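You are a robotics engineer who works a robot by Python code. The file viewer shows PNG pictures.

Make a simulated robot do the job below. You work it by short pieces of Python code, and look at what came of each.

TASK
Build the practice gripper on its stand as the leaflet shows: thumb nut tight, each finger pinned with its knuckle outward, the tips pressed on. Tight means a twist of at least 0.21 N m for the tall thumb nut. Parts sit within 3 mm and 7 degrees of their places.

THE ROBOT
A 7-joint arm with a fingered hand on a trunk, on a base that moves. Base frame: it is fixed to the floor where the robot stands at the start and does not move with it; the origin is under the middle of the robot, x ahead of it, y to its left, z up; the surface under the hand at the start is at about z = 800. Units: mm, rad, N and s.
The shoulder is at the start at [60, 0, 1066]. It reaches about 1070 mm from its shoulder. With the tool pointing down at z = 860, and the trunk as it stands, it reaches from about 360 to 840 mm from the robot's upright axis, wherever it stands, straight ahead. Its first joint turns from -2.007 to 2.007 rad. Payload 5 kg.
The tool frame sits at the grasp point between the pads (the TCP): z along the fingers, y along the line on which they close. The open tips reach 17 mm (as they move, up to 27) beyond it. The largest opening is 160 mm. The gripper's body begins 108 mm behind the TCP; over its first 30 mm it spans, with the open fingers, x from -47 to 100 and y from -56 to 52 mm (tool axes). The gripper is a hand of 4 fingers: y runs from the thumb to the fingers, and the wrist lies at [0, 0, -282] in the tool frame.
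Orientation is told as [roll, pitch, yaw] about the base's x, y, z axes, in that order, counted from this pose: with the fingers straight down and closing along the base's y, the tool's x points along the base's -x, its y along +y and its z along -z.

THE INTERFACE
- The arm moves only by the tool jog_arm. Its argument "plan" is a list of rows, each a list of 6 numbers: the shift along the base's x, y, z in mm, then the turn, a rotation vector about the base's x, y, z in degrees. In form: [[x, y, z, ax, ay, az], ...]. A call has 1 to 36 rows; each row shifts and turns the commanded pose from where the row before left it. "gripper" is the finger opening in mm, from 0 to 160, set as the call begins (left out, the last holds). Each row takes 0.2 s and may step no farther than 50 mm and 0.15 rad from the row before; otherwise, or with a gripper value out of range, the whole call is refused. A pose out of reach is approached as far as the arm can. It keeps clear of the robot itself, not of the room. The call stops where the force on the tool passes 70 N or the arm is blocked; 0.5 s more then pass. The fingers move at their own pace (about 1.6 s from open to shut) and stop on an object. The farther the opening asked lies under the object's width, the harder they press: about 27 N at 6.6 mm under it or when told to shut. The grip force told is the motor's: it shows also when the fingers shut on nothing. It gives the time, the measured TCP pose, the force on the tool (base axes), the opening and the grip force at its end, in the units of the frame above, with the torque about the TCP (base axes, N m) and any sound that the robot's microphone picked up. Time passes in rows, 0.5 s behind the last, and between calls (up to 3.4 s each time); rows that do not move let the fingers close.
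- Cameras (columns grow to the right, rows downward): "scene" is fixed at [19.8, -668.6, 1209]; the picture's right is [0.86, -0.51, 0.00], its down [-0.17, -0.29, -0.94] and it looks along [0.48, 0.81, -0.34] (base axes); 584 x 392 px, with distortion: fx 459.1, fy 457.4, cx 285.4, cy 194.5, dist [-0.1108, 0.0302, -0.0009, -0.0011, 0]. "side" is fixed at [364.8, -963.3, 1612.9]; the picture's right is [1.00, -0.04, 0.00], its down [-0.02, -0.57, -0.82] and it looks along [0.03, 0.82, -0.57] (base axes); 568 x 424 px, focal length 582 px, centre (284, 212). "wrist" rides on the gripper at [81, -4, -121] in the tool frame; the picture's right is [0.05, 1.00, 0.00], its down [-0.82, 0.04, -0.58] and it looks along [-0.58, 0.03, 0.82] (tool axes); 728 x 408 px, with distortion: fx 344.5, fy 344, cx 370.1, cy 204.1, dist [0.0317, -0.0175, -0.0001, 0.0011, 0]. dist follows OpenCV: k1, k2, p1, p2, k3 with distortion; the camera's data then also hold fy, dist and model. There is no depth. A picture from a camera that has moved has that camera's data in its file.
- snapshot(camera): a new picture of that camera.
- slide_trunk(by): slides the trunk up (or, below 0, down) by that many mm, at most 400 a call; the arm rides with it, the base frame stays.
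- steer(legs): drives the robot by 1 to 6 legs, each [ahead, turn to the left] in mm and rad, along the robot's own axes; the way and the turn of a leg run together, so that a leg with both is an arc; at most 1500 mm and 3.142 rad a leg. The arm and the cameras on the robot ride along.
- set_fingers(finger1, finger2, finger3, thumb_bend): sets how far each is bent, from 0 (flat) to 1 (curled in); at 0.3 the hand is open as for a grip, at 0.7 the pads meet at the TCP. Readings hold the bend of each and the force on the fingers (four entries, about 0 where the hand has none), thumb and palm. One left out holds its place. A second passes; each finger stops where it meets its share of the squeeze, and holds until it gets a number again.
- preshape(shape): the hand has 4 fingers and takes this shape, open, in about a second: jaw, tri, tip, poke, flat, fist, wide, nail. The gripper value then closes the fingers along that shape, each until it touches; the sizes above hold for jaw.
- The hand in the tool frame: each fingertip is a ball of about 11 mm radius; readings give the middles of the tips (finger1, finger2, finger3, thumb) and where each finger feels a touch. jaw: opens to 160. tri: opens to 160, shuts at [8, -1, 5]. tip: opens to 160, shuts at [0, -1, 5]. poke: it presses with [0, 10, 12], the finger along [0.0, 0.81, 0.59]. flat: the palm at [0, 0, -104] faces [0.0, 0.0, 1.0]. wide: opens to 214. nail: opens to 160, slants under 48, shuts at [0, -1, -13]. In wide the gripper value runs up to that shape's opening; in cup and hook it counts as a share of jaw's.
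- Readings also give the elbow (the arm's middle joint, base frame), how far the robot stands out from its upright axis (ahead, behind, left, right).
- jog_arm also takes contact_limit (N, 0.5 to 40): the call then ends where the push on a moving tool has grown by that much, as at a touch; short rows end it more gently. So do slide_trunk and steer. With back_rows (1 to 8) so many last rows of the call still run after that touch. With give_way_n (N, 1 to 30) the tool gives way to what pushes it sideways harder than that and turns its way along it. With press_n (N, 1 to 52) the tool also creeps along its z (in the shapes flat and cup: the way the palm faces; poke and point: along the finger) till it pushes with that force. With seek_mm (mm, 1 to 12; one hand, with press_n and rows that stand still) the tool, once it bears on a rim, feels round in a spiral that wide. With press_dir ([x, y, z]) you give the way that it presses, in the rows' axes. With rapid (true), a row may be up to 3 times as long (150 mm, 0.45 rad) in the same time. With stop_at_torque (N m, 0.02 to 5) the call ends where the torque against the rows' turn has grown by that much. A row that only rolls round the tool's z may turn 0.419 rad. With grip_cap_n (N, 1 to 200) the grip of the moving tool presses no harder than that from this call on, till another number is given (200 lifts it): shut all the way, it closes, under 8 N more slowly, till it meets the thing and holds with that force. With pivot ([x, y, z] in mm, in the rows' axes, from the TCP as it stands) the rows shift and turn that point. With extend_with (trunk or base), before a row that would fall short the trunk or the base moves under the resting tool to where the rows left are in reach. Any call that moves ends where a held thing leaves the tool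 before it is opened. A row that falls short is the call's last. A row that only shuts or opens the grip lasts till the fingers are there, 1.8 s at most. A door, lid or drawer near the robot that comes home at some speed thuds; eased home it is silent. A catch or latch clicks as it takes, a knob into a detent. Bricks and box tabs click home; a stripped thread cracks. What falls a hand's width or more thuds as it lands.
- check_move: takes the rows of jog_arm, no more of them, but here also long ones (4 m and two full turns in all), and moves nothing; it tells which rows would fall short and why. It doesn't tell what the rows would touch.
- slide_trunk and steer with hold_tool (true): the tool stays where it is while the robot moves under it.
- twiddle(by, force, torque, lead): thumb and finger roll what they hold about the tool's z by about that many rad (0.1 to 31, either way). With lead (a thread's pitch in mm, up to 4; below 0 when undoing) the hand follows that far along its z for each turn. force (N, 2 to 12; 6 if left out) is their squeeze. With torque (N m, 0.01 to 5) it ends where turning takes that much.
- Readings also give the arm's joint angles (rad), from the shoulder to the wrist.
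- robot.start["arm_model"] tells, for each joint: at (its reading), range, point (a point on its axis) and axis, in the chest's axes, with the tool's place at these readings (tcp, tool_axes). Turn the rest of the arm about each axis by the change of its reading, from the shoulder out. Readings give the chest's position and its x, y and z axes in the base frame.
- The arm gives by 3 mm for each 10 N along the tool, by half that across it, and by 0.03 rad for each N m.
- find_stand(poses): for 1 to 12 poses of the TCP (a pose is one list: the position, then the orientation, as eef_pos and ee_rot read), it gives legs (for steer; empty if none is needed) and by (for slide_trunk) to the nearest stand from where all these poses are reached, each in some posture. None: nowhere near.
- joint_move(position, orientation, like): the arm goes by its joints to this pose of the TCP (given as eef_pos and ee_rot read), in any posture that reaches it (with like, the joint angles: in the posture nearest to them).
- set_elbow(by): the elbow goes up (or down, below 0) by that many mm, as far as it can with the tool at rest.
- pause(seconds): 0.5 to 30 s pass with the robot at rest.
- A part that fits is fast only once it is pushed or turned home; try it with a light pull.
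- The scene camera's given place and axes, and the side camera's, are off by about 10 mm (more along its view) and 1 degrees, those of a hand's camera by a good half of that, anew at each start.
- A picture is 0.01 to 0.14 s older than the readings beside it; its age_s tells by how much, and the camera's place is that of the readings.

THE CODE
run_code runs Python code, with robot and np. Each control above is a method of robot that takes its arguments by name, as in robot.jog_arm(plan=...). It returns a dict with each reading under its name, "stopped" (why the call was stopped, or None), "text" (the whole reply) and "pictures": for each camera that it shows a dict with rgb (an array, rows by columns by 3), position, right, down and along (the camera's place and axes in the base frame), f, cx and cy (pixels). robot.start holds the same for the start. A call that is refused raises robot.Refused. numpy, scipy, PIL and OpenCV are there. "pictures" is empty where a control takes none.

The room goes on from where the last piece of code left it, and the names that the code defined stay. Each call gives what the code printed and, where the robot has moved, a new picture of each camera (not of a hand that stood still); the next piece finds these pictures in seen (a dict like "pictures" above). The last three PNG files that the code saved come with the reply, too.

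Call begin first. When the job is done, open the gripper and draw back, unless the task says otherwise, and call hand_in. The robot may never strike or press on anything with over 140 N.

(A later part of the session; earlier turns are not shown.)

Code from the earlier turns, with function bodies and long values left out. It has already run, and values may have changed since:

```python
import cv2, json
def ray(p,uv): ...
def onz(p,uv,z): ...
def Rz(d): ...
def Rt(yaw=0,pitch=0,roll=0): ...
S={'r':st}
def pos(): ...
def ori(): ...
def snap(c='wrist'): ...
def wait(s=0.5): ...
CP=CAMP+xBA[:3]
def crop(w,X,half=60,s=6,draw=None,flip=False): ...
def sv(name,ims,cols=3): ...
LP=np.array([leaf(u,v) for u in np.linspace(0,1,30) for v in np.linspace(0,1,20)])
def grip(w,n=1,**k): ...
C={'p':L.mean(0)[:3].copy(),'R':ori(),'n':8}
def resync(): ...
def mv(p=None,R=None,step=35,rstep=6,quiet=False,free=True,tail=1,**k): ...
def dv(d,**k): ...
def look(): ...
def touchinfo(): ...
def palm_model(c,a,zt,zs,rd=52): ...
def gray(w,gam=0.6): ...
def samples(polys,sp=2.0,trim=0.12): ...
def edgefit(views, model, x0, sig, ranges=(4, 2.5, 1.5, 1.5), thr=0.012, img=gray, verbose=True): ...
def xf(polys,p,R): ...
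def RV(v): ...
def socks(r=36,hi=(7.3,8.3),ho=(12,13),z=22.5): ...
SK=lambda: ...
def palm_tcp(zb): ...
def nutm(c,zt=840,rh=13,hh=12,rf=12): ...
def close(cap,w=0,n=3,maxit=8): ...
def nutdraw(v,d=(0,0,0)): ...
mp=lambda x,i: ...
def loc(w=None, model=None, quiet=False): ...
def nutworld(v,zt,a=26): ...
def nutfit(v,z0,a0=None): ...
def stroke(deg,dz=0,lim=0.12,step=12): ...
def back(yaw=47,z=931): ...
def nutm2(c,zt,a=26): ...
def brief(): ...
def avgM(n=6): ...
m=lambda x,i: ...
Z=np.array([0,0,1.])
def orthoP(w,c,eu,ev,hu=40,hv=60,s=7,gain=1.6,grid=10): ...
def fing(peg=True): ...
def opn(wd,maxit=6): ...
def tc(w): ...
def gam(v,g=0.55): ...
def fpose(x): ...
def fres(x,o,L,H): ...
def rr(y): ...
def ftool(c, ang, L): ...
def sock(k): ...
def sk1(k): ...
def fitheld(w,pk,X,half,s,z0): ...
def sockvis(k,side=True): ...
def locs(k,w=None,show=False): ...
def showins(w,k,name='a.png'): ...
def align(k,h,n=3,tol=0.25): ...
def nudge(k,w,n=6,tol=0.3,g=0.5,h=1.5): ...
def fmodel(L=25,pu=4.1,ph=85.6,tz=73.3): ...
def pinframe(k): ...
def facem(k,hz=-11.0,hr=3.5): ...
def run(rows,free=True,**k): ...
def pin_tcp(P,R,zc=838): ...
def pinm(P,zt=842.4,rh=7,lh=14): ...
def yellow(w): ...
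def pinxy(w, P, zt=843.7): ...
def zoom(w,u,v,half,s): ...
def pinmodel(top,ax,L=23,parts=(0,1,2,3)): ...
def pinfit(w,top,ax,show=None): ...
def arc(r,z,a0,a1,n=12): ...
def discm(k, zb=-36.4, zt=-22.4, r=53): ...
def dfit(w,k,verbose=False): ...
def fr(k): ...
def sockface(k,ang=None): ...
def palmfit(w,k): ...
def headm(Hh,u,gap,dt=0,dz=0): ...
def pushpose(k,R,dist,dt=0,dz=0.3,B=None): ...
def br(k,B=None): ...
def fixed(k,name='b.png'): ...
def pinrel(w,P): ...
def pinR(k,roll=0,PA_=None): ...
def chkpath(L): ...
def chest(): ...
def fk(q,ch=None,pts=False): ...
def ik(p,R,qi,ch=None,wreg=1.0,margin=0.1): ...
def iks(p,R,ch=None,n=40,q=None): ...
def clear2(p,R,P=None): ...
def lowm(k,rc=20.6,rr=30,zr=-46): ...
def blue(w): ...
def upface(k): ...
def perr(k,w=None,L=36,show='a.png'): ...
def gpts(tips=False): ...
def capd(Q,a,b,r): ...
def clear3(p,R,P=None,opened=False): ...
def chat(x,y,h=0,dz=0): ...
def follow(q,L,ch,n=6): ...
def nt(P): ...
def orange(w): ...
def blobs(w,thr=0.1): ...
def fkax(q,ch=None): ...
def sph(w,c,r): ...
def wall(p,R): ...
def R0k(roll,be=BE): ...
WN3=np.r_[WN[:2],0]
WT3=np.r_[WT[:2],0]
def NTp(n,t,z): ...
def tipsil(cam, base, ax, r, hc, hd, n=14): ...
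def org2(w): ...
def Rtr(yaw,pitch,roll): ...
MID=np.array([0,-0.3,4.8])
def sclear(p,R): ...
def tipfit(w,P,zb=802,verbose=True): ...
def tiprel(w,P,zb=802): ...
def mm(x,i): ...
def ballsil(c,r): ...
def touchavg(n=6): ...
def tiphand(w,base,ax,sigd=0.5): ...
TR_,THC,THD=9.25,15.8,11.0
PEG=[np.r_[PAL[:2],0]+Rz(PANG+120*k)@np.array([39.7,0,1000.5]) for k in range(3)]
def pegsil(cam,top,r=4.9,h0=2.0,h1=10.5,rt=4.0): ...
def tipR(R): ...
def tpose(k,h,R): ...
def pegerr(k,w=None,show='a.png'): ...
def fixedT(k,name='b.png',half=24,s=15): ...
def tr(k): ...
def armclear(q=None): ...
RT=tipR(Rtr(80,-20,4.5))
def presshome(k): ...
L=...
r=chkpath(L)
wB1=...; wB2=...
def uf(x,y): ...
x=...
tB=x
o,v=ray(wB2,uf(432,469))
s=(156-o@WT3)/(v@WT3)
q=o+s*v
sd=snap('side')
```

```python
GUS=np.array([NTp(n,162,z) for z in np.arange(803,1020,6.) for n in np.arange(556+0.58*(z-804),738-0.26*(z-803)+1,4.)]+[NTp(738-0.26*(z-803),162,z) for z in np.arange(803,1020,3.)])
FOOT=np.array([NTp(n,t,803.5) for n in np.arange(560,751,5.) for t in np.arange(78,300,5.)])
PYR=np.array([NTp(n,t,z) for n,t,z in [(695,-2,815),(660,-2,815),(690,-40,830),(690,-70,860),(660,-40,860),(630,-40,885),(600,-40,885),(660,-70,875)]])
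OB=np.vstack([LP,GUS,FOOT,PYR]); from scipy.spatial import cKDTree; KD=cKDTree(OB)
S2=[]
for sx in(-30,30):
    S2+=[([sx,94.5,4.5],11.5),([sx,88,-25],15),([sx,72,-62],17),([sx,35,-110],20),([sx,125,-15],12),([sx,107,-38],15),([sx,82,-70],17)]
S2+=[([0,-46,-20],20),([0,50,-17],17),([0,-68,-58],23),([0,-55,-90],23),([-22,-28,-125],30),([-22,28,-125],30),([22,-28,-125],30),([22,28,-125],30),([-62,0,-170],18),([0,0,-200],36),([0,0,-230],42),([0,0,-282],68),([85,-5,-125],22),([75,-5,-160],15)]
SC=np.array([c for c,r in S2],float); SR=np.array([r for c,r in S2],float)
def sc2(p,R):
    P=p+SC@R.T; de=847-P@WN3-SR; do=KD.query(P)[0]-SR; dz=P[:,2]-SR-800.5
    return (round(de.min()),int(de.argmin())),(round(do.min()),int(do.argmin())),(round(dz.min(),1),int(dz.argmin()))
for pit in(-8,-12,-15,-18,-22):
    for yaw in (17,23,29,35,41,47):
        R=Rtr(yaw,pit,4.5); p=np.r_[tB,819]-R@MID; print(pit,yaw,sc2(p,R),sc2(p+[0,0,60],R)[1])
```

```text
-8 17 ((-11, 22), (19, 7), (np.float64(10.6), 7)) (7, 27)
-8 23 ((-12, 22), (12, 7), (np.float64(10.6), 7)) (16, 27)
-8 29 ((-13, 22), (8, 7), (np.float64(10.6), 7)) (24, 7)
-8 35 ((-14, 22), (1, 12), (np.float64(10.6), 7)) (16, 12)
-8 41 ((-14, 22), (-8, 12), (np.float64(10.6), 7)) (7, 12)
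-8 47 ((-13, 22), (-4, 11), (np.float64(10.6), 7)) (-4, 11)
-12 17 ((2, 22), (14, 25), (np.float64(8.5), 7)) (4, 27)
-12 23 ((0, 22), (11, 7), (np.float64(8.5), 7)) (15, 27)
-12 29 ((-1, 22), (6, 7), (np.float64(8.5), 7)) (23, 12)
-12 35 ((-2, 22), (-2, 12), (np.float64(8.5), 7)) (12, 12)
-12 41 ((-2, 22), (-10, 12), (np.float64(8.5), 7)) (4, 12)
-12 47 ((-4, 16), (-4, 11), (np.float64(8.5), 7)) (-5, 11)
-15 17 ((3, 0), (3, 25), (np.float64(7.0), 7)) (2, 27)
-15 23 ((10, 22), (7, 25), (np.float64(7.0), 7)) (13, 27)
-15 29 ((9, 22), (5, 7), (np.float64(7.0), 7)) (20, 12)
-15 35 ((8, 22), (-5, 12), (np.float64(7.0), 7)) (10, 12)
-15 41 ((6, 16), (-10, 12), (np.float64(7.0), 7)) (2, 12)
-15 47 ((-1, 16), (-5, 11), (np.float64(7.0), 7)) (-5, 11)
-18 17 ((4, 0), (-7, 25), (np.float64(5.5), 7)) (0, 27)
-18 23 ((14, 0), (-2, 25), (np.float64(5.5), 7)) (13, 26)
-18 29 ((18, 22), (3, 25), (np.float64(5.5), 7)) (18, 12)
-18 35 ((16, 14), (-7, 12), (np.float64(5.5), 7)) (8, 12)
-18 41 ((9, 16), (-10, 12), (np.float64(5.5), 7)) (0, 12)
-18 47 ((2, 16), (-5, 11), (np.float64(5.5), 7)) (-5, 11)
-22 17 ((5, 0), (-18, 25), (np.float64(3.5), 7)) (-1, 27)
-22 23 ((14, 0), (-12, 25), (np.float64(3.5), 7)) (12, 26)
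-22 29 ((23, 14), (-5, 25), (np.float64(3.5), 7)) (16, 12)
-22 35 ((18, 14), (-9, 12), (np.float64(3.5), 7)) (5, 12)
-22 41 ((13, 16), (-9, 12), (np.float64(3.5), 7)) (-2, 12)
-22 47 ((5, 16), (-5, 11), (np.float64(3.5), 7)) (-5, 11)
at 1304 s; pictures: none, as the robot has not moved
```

```python
opn(36)
L=[(NTp(690,-110,985),Rt(55,-10)),(NTp(660,-160,950),Rt(-25,0))]
print([sc2(p,R) for p,R in L]); r=chkpath(L)
if 'every row is in reach' in r['text']:
    for p,R in L: mv(p,R,step=20,rstep=6,quiet=True)
    wait(0.5); sc=snap('scene'); sd=snap('side'); p,R=pos(),ori()
    ims=[]
    for w in (sc,sd):
        X=p+R@[0,0,-150.]
        # shift the model so that it agrees with this camera at the TCP is not needed: draw a tool-frame grid
        G_=[np.array([p+R@[x,0,z] for z in(20,-340)]) for x in(-50,0,50)]+[np.array([p+R@[x,0,z] for x in(-100,100)]) for z in(0,-100,-200,-282)]
        ims.append(crop(gam(w,0.7),X,half=120,s=4,draw=G_))
    sv('a.png',ims,2)
```

```text
t 1305.5 pos [720.0, 157.3, 949.9] rpy [  0.1 -24.9  65.8] F [0.0, -0.9, -0.4] M [-0.01, 0.0, 0.01] w 35.9 gf 0.0 stop None
['mean force: [0.07, -0.2, 0.2]', 'width: 35.9', 'finger_force: 0.0', 'finger forces: [0.0, 0.0, 0.0, 0.1, 0.0, 0.0]', 'fingertips: [[30.0, 124.5, -15.1], [0.3, 28.5, 7.0], [-31.0, 124.6, -13.5], [-0.2, -31.2, 3.8]]']
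[((100, 16), (68, 4), (np.float64(163.4), 7)), ((69, 4), (70, 7), (np.float64(133.5), 0))]
6 every row is in reach
fingertips at the last pose, as now bent (base frame): [[704.0, 167.0, 965.0], [690.0, 66.0, 944.0], [758.0, 141.0, 964.0], [665.0, 13.0, 946.0]]
at 1311 s; pictures: scene, wrist, side, a.png
```

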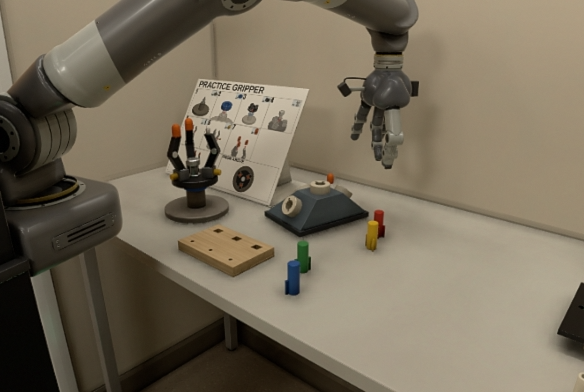

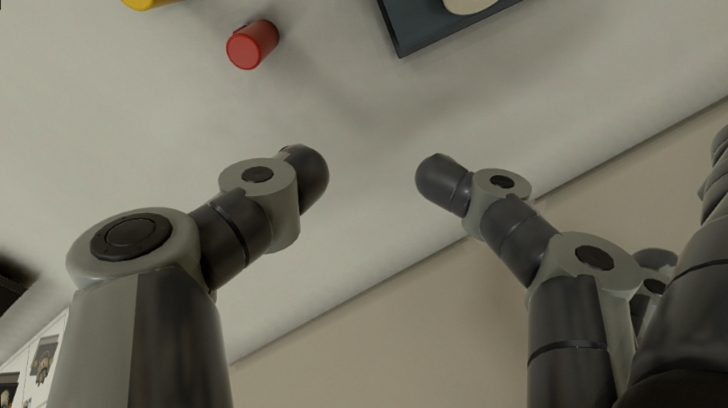

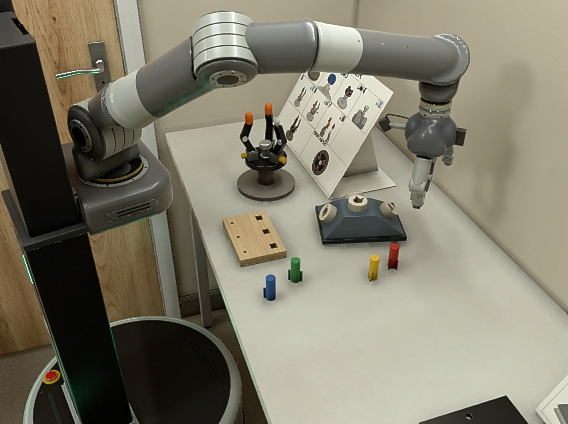

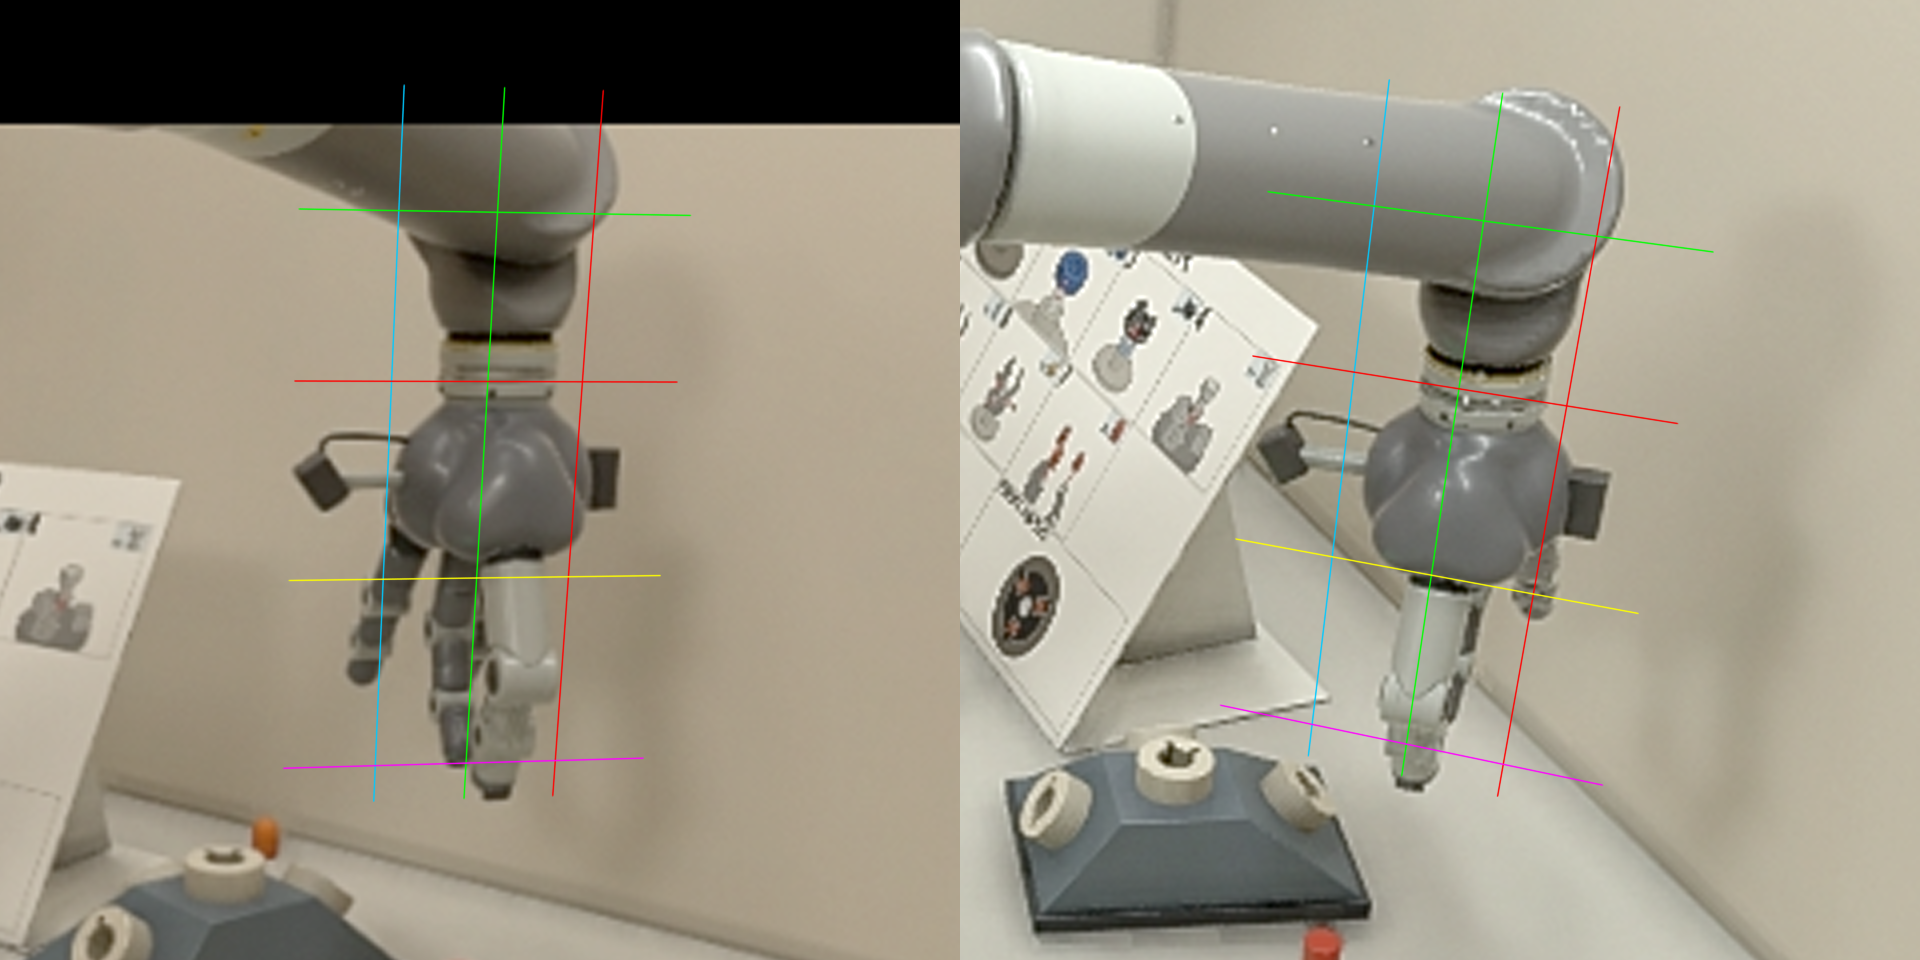

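```python
S2=S2[:14]+[([0,-46,-20],20),([0,50,-17],17),([0,-68,-58],23),([0,-55,-90],23),([-20,-28,-130],30),([-20,28,-130],30),([20,-28,-130],30),([20,28,-130],30),([-56,0,-140],12),([-56,0,-160],12),([0,0,-200],33),([0,0,-240],41),([0,0,-290],60),([85,-5,-135],22),([75,-5,-160],12)]
SC=np.array([c for c,r in S2],float); SR=np.array([r for c,r in S2],float)
for yaw in (21,24,27):
    for pit in(-13,-15,-17):
        R=Rtr(yaw,pit,7); p=np.r_[tB,819]-R@MID; print(pit,yaw,sc2(p,R),sc2(p+[0,0,30],R)[1])
RB=Rtr(24,-15,7); pg=np.r_[tB,819.3]-RB@MID; fw=Rz(24)@[1.,0,0]; lf=np.cross(Z,fw)
L=[(NTp(740,-130,950),RB),(NTp(790,-60,900),RB),(NTp(795,20,865),RB),(pg+[0,0,36]-WN3*2,RB),(pg,RB)]
print([sc2(p,R) for p,R in L]); r=chkpath(L)
for q,e in follow(np.array(S['r']['joint angles']),L,chest()): print(q,e,armclear(q))
if 'every row is in reach' in r['text']:
    mv(*L[0],step=20,rstep=6,quiet=True); mv(*L[1],step=12,contact_limit=4); print(armclear())
    w=look(); x,e=tiprel(w,tB,800.5)
```

```text
-13 21 ((9, 22), (16, 7), (np.float64(12.1), 7)) (23, 27)
-15 21 ((10, 0), (15, 7), (np.float64(11.1), 7)) (21, 27)
-17 21 ((10, 0), (13, 25), (np.float64(10.1), 7)) (20, 27)
-13 24 ((8, 22), (13, 7), (np.float64(12.1), 7)) (23, 8)
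-15 24 ((13, 22), (12, 7), (np.float64(11.1), 7)) (22, 8)
-17 24 ((15, 0), (11, 7), (np.float64(10.1), 7)) (21, 8)
-13 27 ((7, 22), (11, 7), (np.float64(12.1), 7)) (19, 12)
-15 27 ((12, 22), (10, 7), (np.float64(11.1), 7)) (18, 12)
-17 27 ((18, 22), (9, 7), (np.float64(10.1), 7)) (16, 12)
[((75, 22), (79, 7), (np.float64(137.5), 7)), ((25, 22), (83, 13), (np.float64(87.5), 7)), ((20, 22), (26, 11), (np.float64(52.5), 7)), ((15, 22), (22, 8), (np.float64(47.4), 7)), ((13, 22), (12, 7), (np.float64(11.4), 7))]
7 every row is in reach
fingertips at the last pose, as now bent (base frame): [[664.0, 409.0, 846.0], [734.0, 336.0, 822.0], [719.0, 430.0, 860.0], [757.0, 282.0, 817.0]]
[ 1.24  1.07  1.21  1.2  -1.24  1.43 -2.07] 0.0 {'fore-grip': 316, 'fore-leaf': 247, 'upper-grip': 231, 'elbow': [312.0, -70.0, 1242.0]}
[ 1.07  1.15  1.17  1.14 -1.28  1.36 -1.94] 0.0 {'fore-grip': 260, 'fore-leaf': 164, 'upper-grip': 209, 'elbow': [353.0, -27.0, 1213.0]}
[ 1.    1.17  1.16  1.25 -1.32  1.25 -1.73] 0.0 {'fore-grip': 216, 'fore-leaf': 82, 'upper-grip': 198, 'elbow': [366.0, -5.0, 1205.0]}
[ 0.92  1.17  1.15  1.27 -1.34  1.22 -1.61] 0.0 {'fore-grip': 189, 'fore-leaf': 46, 'upper-grip': 186, 'elbow': [376.0, 22.0, 1205.0]}
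[ 0.91  1.22  1.13  1.27 -1.36  1.17 -1.58] 0.0 {'fore-grip': 176, 'fore-leaf': 18, 'upper-grip': 180, 'elbow': [383.0, 23.0, 1186.0]}
t 1317.5 pos [772.0, 173.9, 898.8] rpy [  7.  -14.9  22.2] F [-0.3, 0.5, 0.0] M [-0.03, -0.01, 0.02] w 35.9 gf 0.1 stop None
{'fore-grip': 261, 'fore-leaf': 164, 'upper-grip': 209, 'elbow': [353.0, -29.0, 1211.0]}
fit [744.63 310.21] n 38 med px 0.33343320610767957 sd [0.06 0.13]
tip-mid world [-28.92 135.97   0.  ] mid z 893.7 in tool [-23.71 135.06  22.83]
at 1318 s; pictures: scene, wrist, side
```

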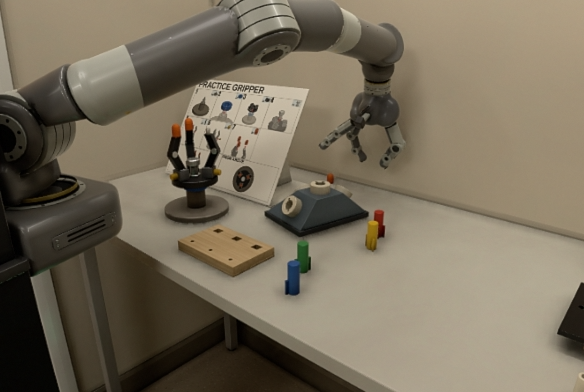

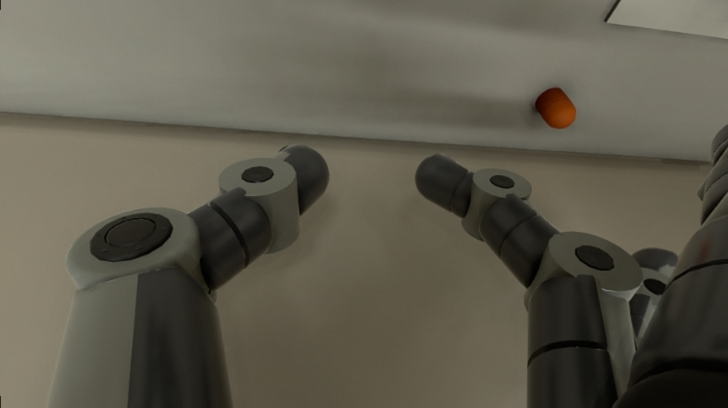

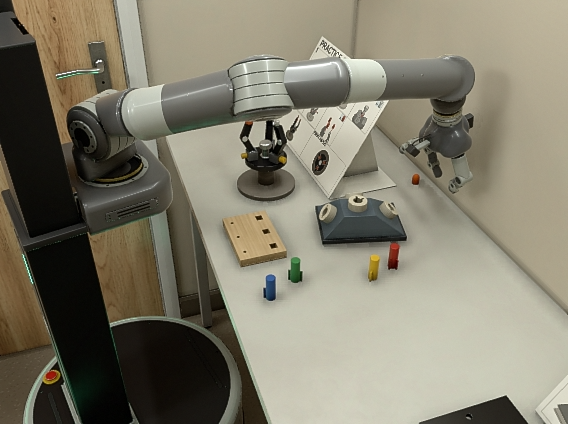

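```python
r=mv(*L[2],step=8,contact_limit=3); print(armclear())
if not r['stopped']:
    r=mv(*L[3],step=6,tail=2,contact_limit=3); print(armclear())
w=look(); x,e=tiprel(w,tB,800.5)
sc=snap('scene'); sd=snap('side')
sv('a.png',[crop(gam(v,0.7),NTp(760,70,960),half=95,s=5) for v in (sc,sd)],2)
```

```text
t 1322.0 pos [753.2, 251.1, 863.1] rpy [  6.9 -14.9  22.2] F [0.0, 0.3, 0.4] M [0.01, 0.02, 0.0] w 35.9 gf 0.1 stop None
{'fore-grip': 216, 'fore-leaf': 82, 'upper-grip': 199, 'elbow': [365.0, -5.0, 1206.0]}
t 1324.8 pos [743.0, 308.3, 858.9] rpy [  6.8 -14.9  22.3] F [0.4, 0.2, -0.5] M [-0.05, 0.0, 0.03] w 35.9 gf 0.1 stop None
{'fore-grip': 190, 'fore-leaf': 47, 'upper-grip': 187, 'elbow': [375.0, 20.0, 1205.0]}
fit [745.79 309.61] n 38 med px 0.14899079439726148 sd [0.05 0.04]
tip-mid world [1.92 0.85 0.  ] mid z 854.5 in tool [-2.02 -0.01  0.54]
at 1325 s; pictures: scene, wrist, side, a.png
```

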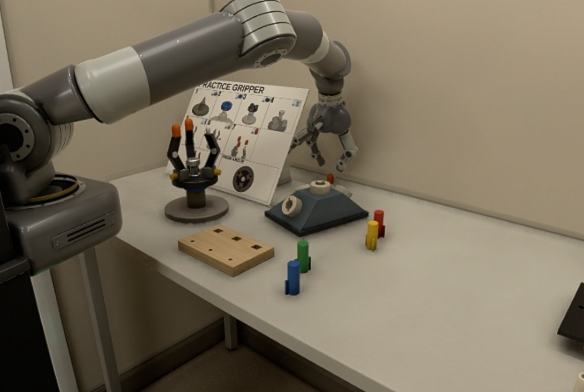

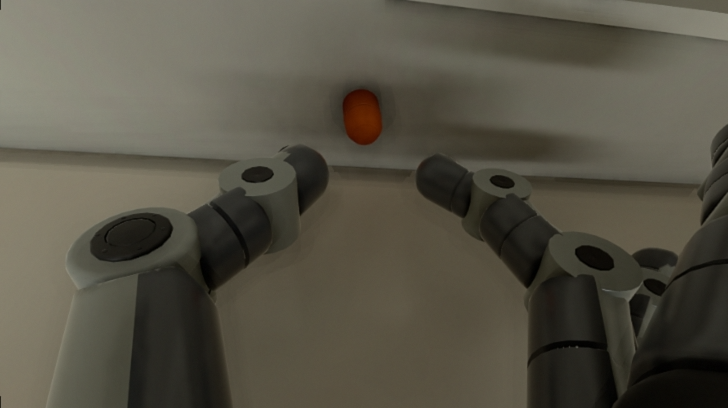

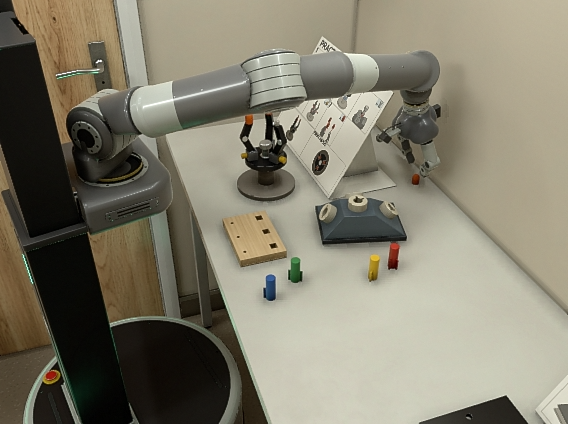

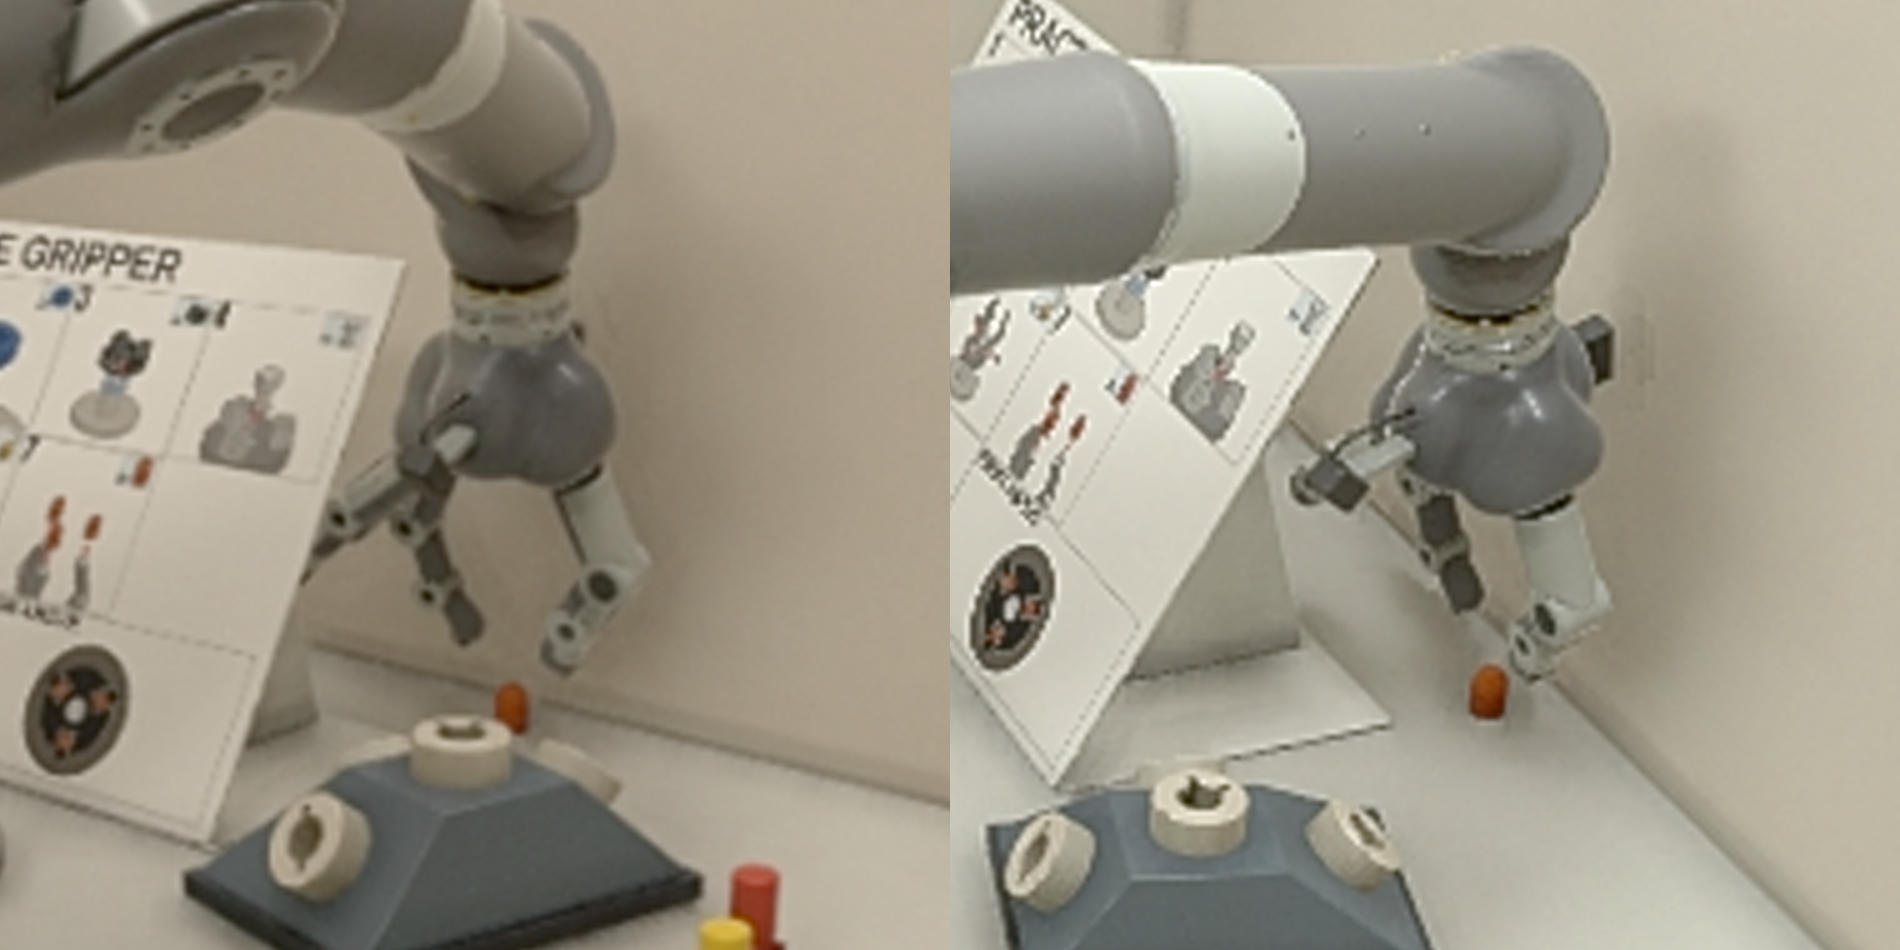

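```python
r=dv([0.8*e[0],0.8*e[1],-28],step=4,tail=2,contact_limit=2.5); print(armclear())
w=look(); x,e=tiprel(w,tB,800.5)
sc=snap('scene'); sd=snap('side')
sv('a.png',[crop(gam(v,0.7),NTp(760,70,960),half=95,s=5) for v in (sc,sd)],2)
```

```text
t 1327.5 pos [745.0, 309.9, 831.5] rpy [  7.  -15.   22.2] F [0.1, 0.1, -0.1] M [0.04, 0.0, -0.01] w 35.9 gf 0.0 stop None
{'fore-grip': 179, 'fore-leaf': 24, 'upper-grip': 182, 'elbow': [380.0, 22.0, 1191.0]}
fit [745.57 309.63] n 38 med px 0.16030378482482074 sd [0.05 0.04]
tip-mid world [-0.38 -0.9   0.  ] mid z 826.3 in tool [ 0.67 -0.66 -0.26]
at 1328 s; pictures: scene, wrist, side, a.png
```

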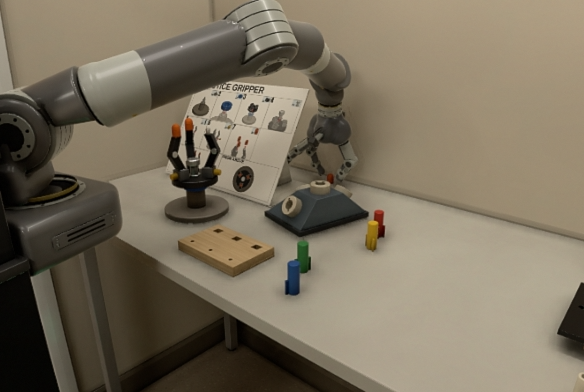

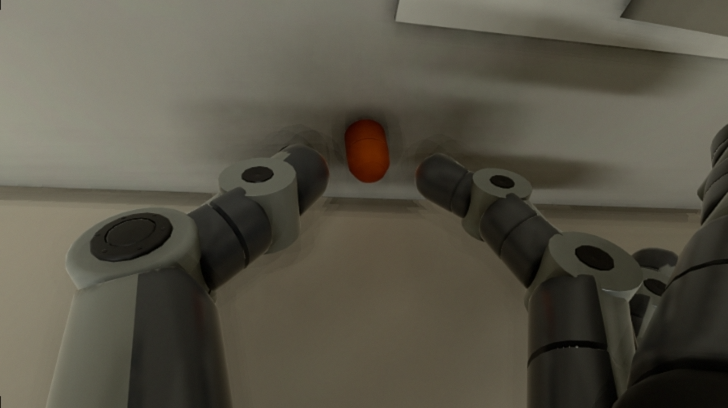

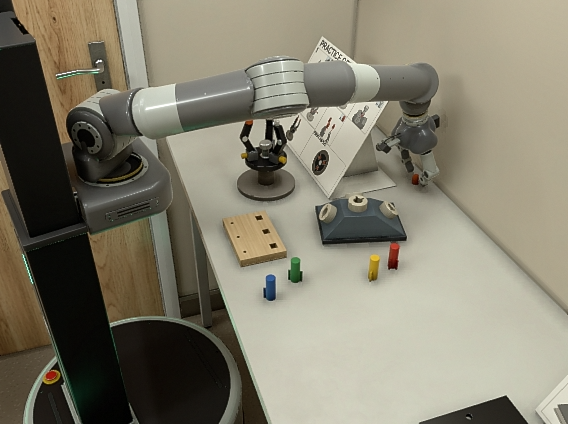

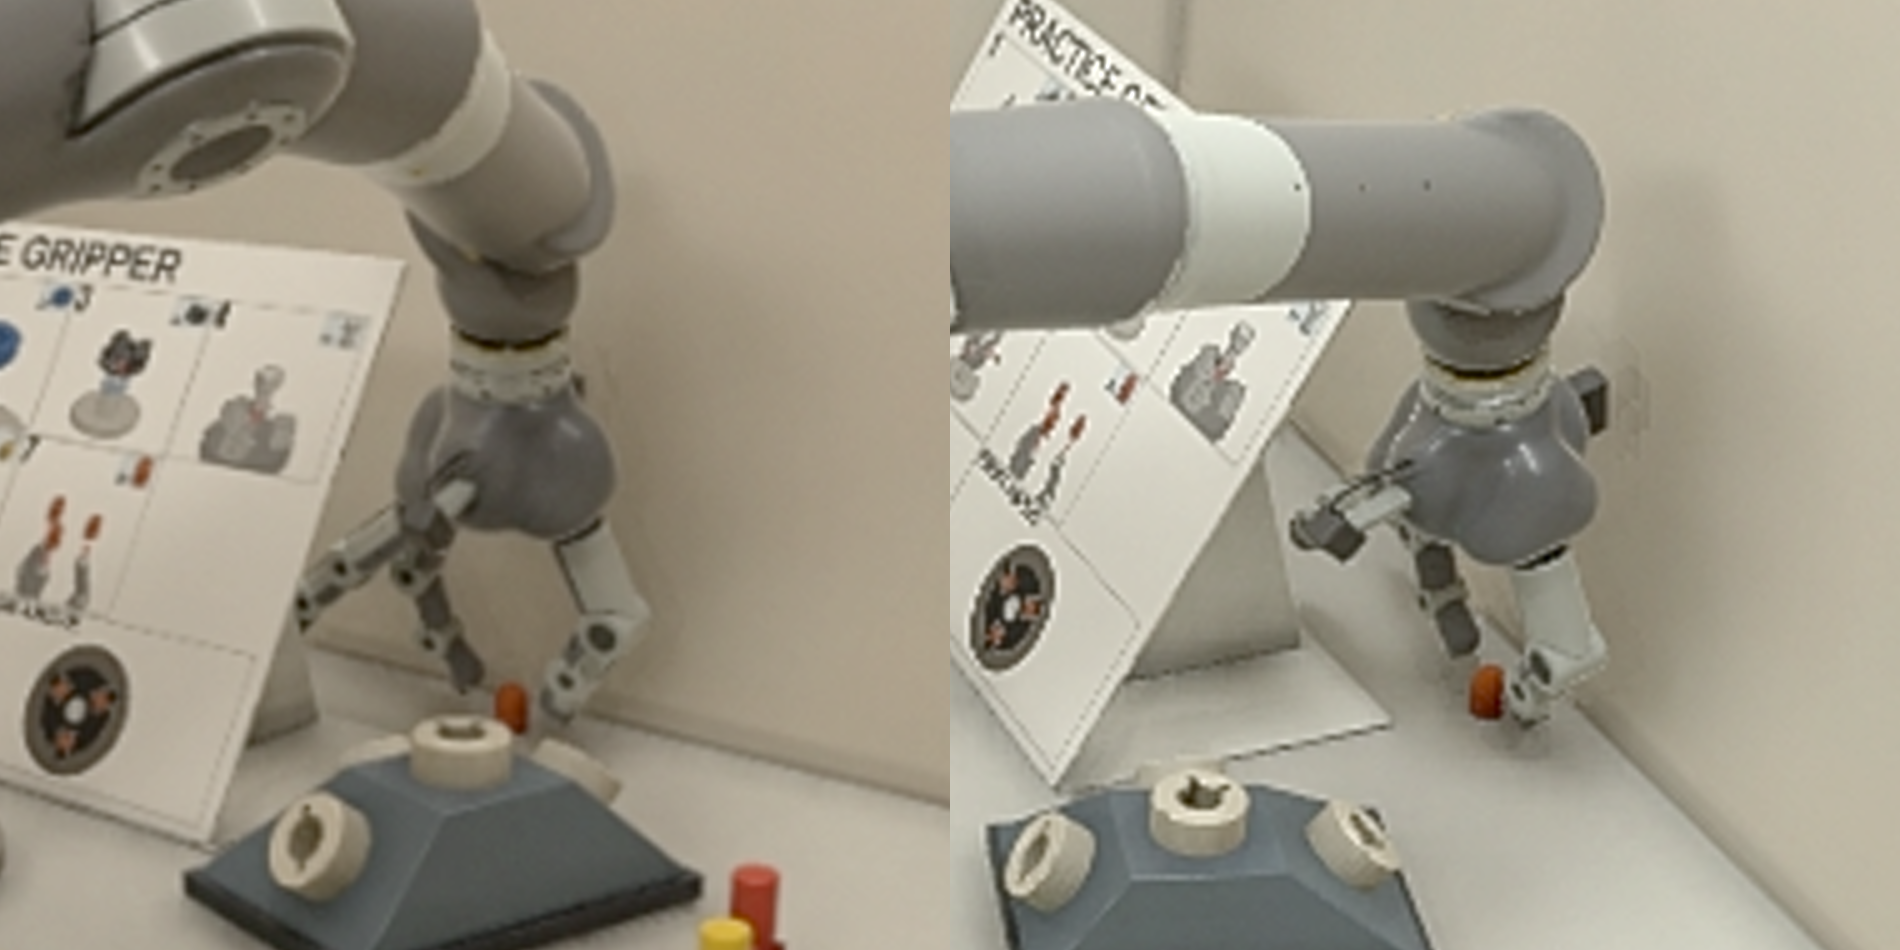

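```python
r=dv([0.5*e[0]-0.3*fw[0],0.5*e[1]-0.3*fw[1],823.9-C['p'][2]],step=1.5,tail=2,contact_limit=2); touchinfo()
w=look(); x,e=tiprel(w,tB,800.5)
if abs(e@fw-0.5)>1.0 or abs(e@lf)>1.5:
    dv(0.7*(e@fw-0.5)*fw+0.6*(e@lf)*lf,tail=2,quiet=True); w=look(); x,e=tiprel(w,tB,800.5)
TAX=w['R'].T@Z; TBASE=w['R'].T@(np.r_[x,800.5]-w['p']); print(TBASE,TAX)
i0=crop(gam(tc(w),0.7),TBASE+13*TAX,half=45,s=9,draw=tipsil(CP,TBASE,TAX,TR_,THC,THD),flip=True)
if abs(e@fw-0.5)<1.4:
    close(5); close(9); touchavg(3)
    w=look(); b,a=tiphand(w,TBASE,TAX,0.5); print(b,a)
    sv('a.png',[i0,crop(gam(tc(w),0.7),TBASE+13*TAX,half=45,s=9,draw=tipsil(CP,TBASE,TAX,TR_,THC,THD),flip=True)],2)
```

```text
t 1329.9 pos [743.8, 309.0, 824.4] rpy [  6.9 -15.   22.2] F [-0.7, 0.9, 0.9] M [-0.01, -0.03, -0.03] w 35.9 gf 0.0 stop stopped in row 7: the force on the tool changed by as much as was asked; the commanded pose now lies on the row's line, as far along as the tool got
['width: 35.9', 'finger_force: 0.0', 'finger forces: [0.0, 0.0, 0.0, 0.0, 0.4, 0.0]', 'fingertips: [[30.0, 124.5, -15.1], [0.3, 28.5, 7.0], [-31.0, 124.6, -13.5], [-0.2, -31.2, 3.8]]', 'touch: [-, -, -, [7.9, -35.5, 18.4]]', "stopped in row 7: the force on the tool changed by as much as was asked; the commanded pose now lies on the row's line, as far along as the tool got"]
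fit [745.83 310.18] n 36 med px 0.20861437806086558 sd [0.05 0.05]
tip-mid world [ 0.89 -0.22  0.  ] mid z 819.4 in tool [-0.71 -0.56  0.12]
[ 4.16 -3.08 23.03] [-0.26  0.12 -0.96]
t 1332.5 pos [743.9, 309.0, 824.3] rpy [  7.  -15.   22.2] F [-0.2, -0.7, 0.8] M [-0.01, -0.01, -0.02] w 14.5 gf 5.7 stop None
['mean force: [0.15, -0.06, -0.01]', 'width: 14.5', 'finger_force: 5.7', 'finger forces: [0.1, 4.4, 0.0, 0.1, 4.4, 0.1]', 'fingertips: [[30.3, 102.7, 1.3], [0.8, 17.4, 6.6], [-29.5, 109.9, -3.1], [-1.0, -19.7, 4.0]]', 'touch: [-, [1.0, 7.8, 5.7], -, [-1.0, -10.3, 5.8]]']
t 1333.5 pos [743.9, 309.0, 824.3] rpy [  7.  -15.   22.2] F [0.2, 0.6, 0.2] M [0.01, 0.0, -0.02] w 13.5 gf 9.2 stop None
['mean force: [0.13, 0.0, 0.15]', 'width: 13.5', 'finger_force: 9.2', 'finger forces: [0.0, 8.1, 0.0, 0.0, 8.0, 0.0]', 'fingertips: [[30.1, 94.9, 4.4], [-0.2, 16.1, 6.0], [-29.9, 97.4, 4.2], [-1.0, -19.7, 4.0]]', 'touch: [-, [1.3, 7.8, 6.3], -, [-1.2, -9.7, 6.2]]']
touch [ 0.87  8.03  6.   -1.2  -9.8   6.2 ] rel [ 1.07 -8.07  0.  ] [-0.2  9.9  2.2] tips [-0.2 16.1  6. ] [ -1.  -19.7   4. ] 3
fit [-0.32  0.22  0.85  0.83 -1.91] n 30 med px 0.13240588055695512 sd [0.53 0.13 0.47 1.   0.51]
[ 4.51 -2.2  22.14] [-0.27  0.08 -0.96]
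at 1335 s; pictures: scene, wrist, side, a.png
```

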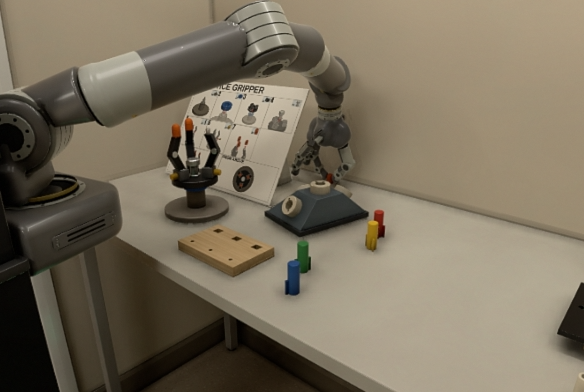

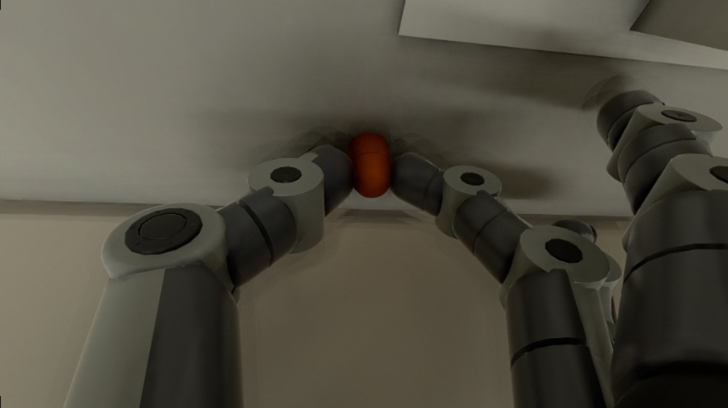

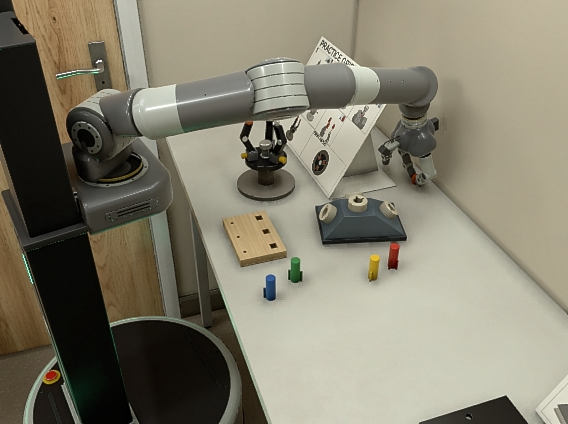

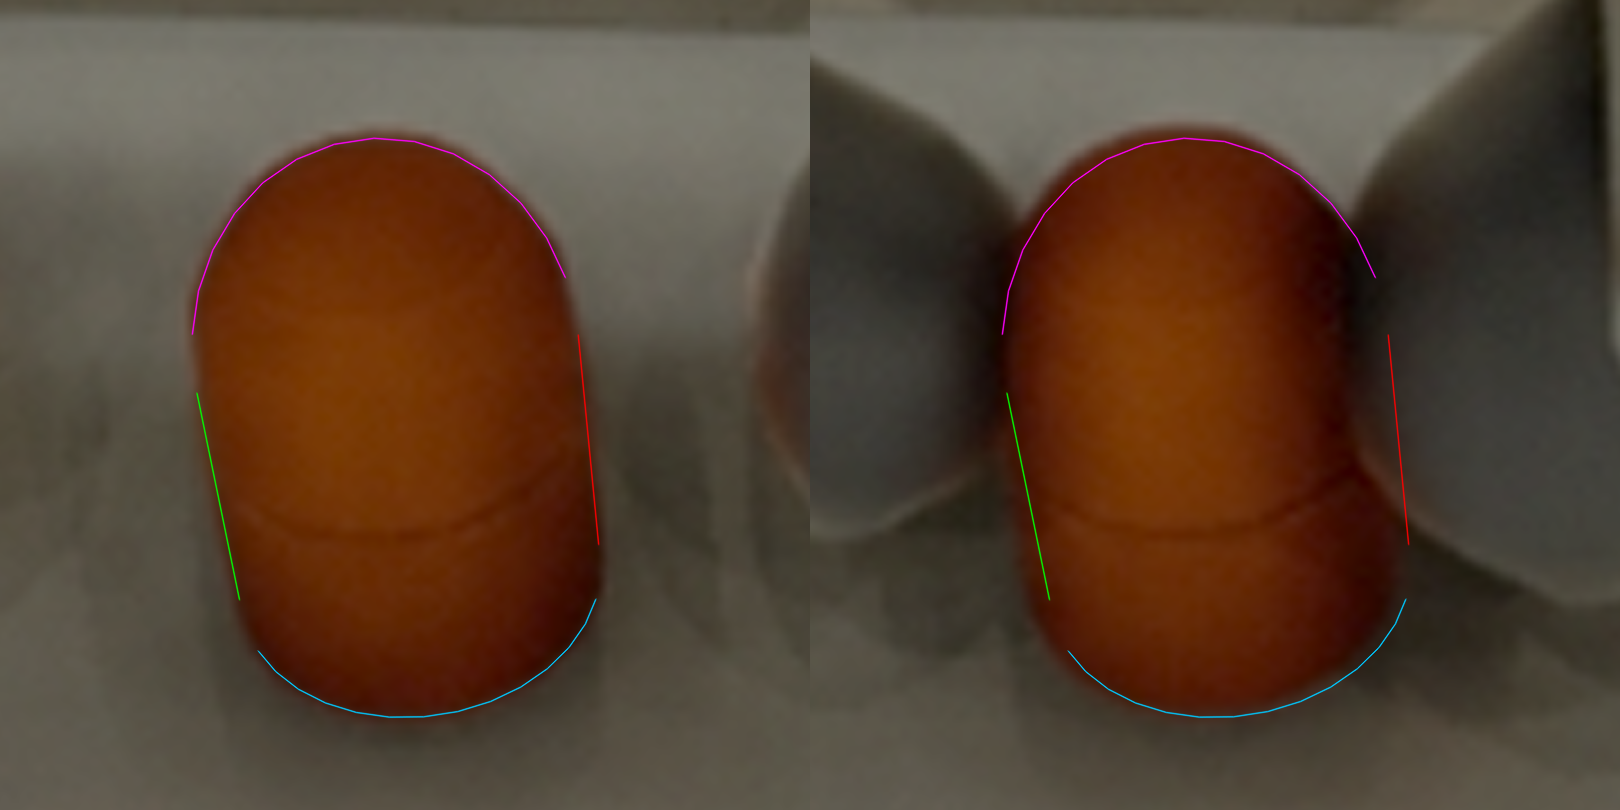

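```python
dv([0,0,12],step=3,quiet=True)
r=mv(pg+[0,0,36]-WN3*2,RB,step=6,contact_limit=3,quiet=True)
r=mv(NTp(795,20,865),RB,step=8,contact_limit=3,quiet=True)
r=mv(NTp(785,-70,910),RB,step=12,quiet=True)
mv(NTp(730,-120,970),RB,step=15); touchavg(3)
w=look(); b,a=tiphand(w,TBASE,TAX,0.5); print(b,a); b,a=tiphand(w,b,a,0.5); print(b,a)
sv('a.png',[crop(gam(tc(w),0.7),TBASE+13*TAX,half=45,s=9,draw=tipsil(CP,b,a,TR_,THC,THD),flip=True)],1)
```

```text
t 1344.9 pos [732.6, 99.9, 968.1] rpy [  7.4 -14.8  22.2] F [0.3, 0.4, -0.7] M [0.01, 0.01, 0.01] w 11.7 gf 8.5 stop None
touch [ 1.03  9.1   5.73 -1.07 -9.07  6.13] rel [ 1.13 -7.6  -0.77] [-1.57  8.93  2.93] tips [-0.1 16.7  6.5] [  0.5 -18.    3.2] 3
fit [-0.02  1.03  0.4   0.09 -1.28] n 34 med px 0.09953473188147312 sd [0.4  0.14 0.35 0.8  0.54]
[ 4.13 -1.63 22.78] [-0.26  0.1  -0.96]
fit [-0.02 -0.    0.02 -0.04 -0.  ] n 34 med px 0.09910646154847746 sd [0.4  0.13 0.35 0.8  0.54]
[ 4.14 -1.63 22.76] [-0.26  0.1  -0.96]
at 1347 s; pictures: scene, wrist, side, a.png
```

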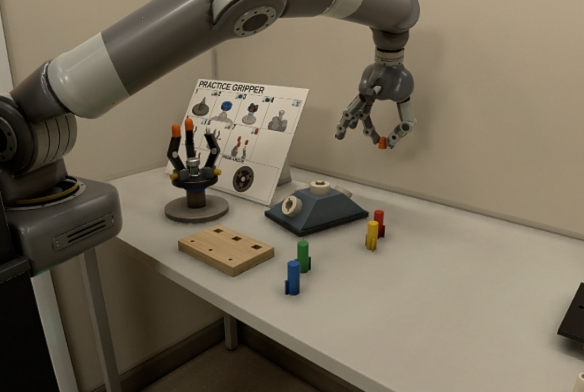

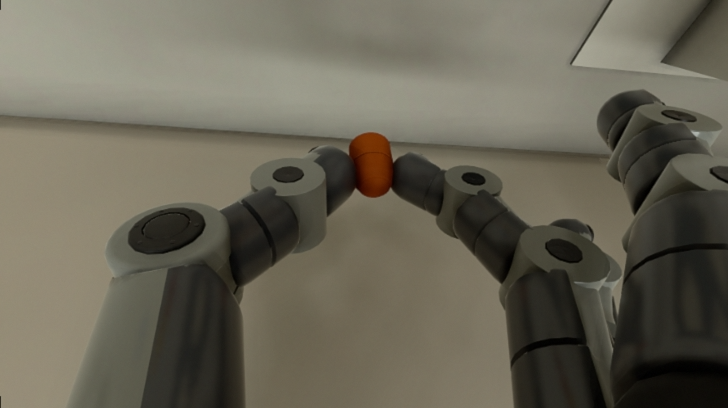

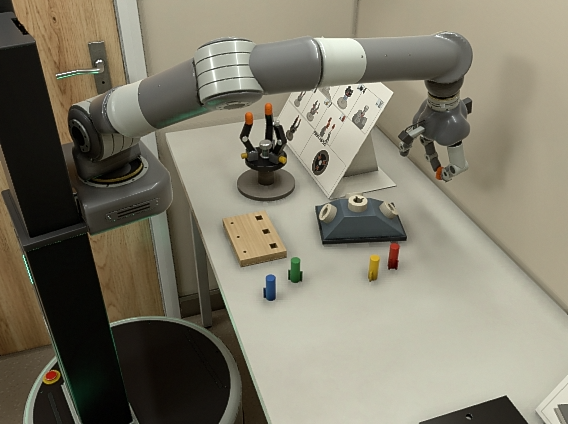

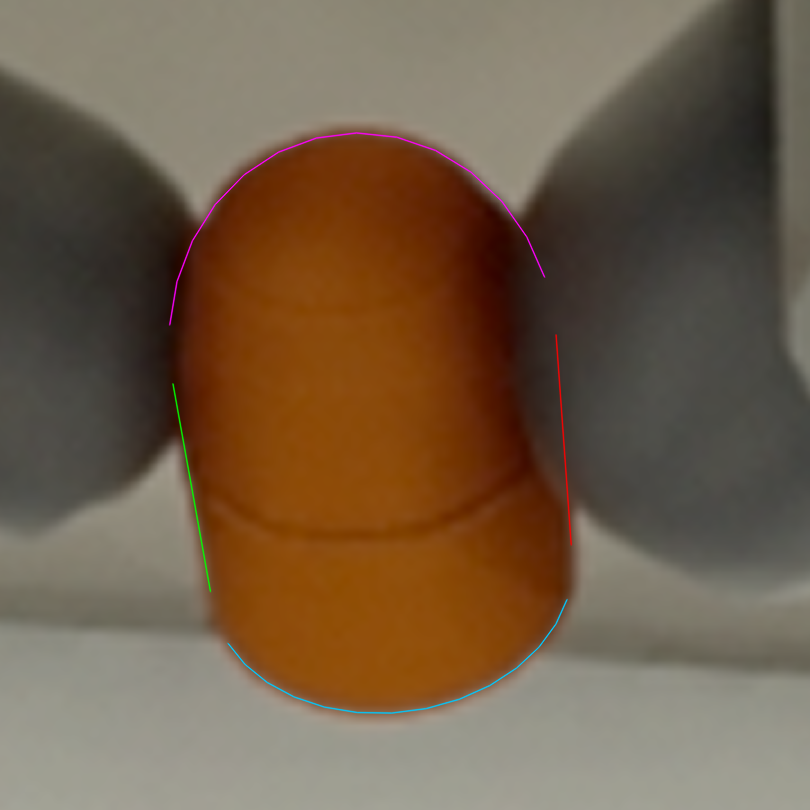

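```python
TBASE=b+np.array([-0.1,0,0.25]); TAX=a.copy(); k=2
RT=tipR(Rtr(-25,-15,6)); fw=Rz(-25)@[1.,0,0]; lf=np.cross(Z,fw)
L=[(np.array([600,90,1070.]),RB),(np.array([430,200,1075.]),RT),(tpose(k,40,RT),RT),(tpose(k,14,RT),RT),(tpose(k,-14,RT),RT)]
T1=np.array([PEG[j]+[0,0,h] for h in(-8,0,8) for j in(0,1)])
print([sclear(p,R)['leaf'] for p,R in L],clear3(*L[-1],T1),clear3(*L[-1],T1,True)); r=chkpath(L)
if 'every row is in reach' in r['text']:
    for p,R in L[:3]: mv(p,R,step=20,rstep=6,quiet=True)
    mv(*L[3],step=7,tail=2,contact_limit=3); print(S['r']['joint angles'],armclear())
    w=pegerr(k); fixedT(k); print(tiphand(w,TBASE,TAX))
```

```text
[(100, 0), (128, 2), (140, 2), (127, 2), (113, 2)] {'idle': 25, 'thumb': 46, 'body': 84, 'cam': 78} {'idle': 47, 'thumb': 46, 'body': 84, 'cam': 78}
8 every row is in reach
fingertips at the last pose, as now bent (base frame): [[399.0, 380.0, 1008.0], [393.0, 297.0, 1006.0], [450.0, 353.0, 1024.0], [377.0, 264.0, 1006.0]]
t 1355.2 pos [383.8, 281.8, 1039.0] rpy [  5.6 -15.1 -26.4] F [0.4, 1.0, 0.6] M [0.01, -0.03, -0.02] w 11.4 gf 8.6 stop None
[1.635, 0.747, 2.082, 2.264, -1.396, 1.56, -0.246] {'fore-grip': 236, 'fore-leaf': 353, 'upper-grip': 247, 'elbow': [169.0, -78.0, 1362.0]}
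fit [0.11 0.51] n 30 med px 0.17330994967693256 sd [0.06 0.05]
peg-tip (depth,left,z) [ -0.94  -0.5  -14.77] by reading [-1.05 -1.01] by cmd [-0.06 -0.23]
fit [-0.02 -0.01  0.45  0.4   0.37] n 33 med px 0.12252073055358606 sd [0.42 0.11 0.36 0.83 0.44]
(array([ 4.05, -1.71, 22.53]), array([-0.27,  0.1 , -0.96]))
at 1356 s; pictures: scene, wrist, side, a.png, b.png
```

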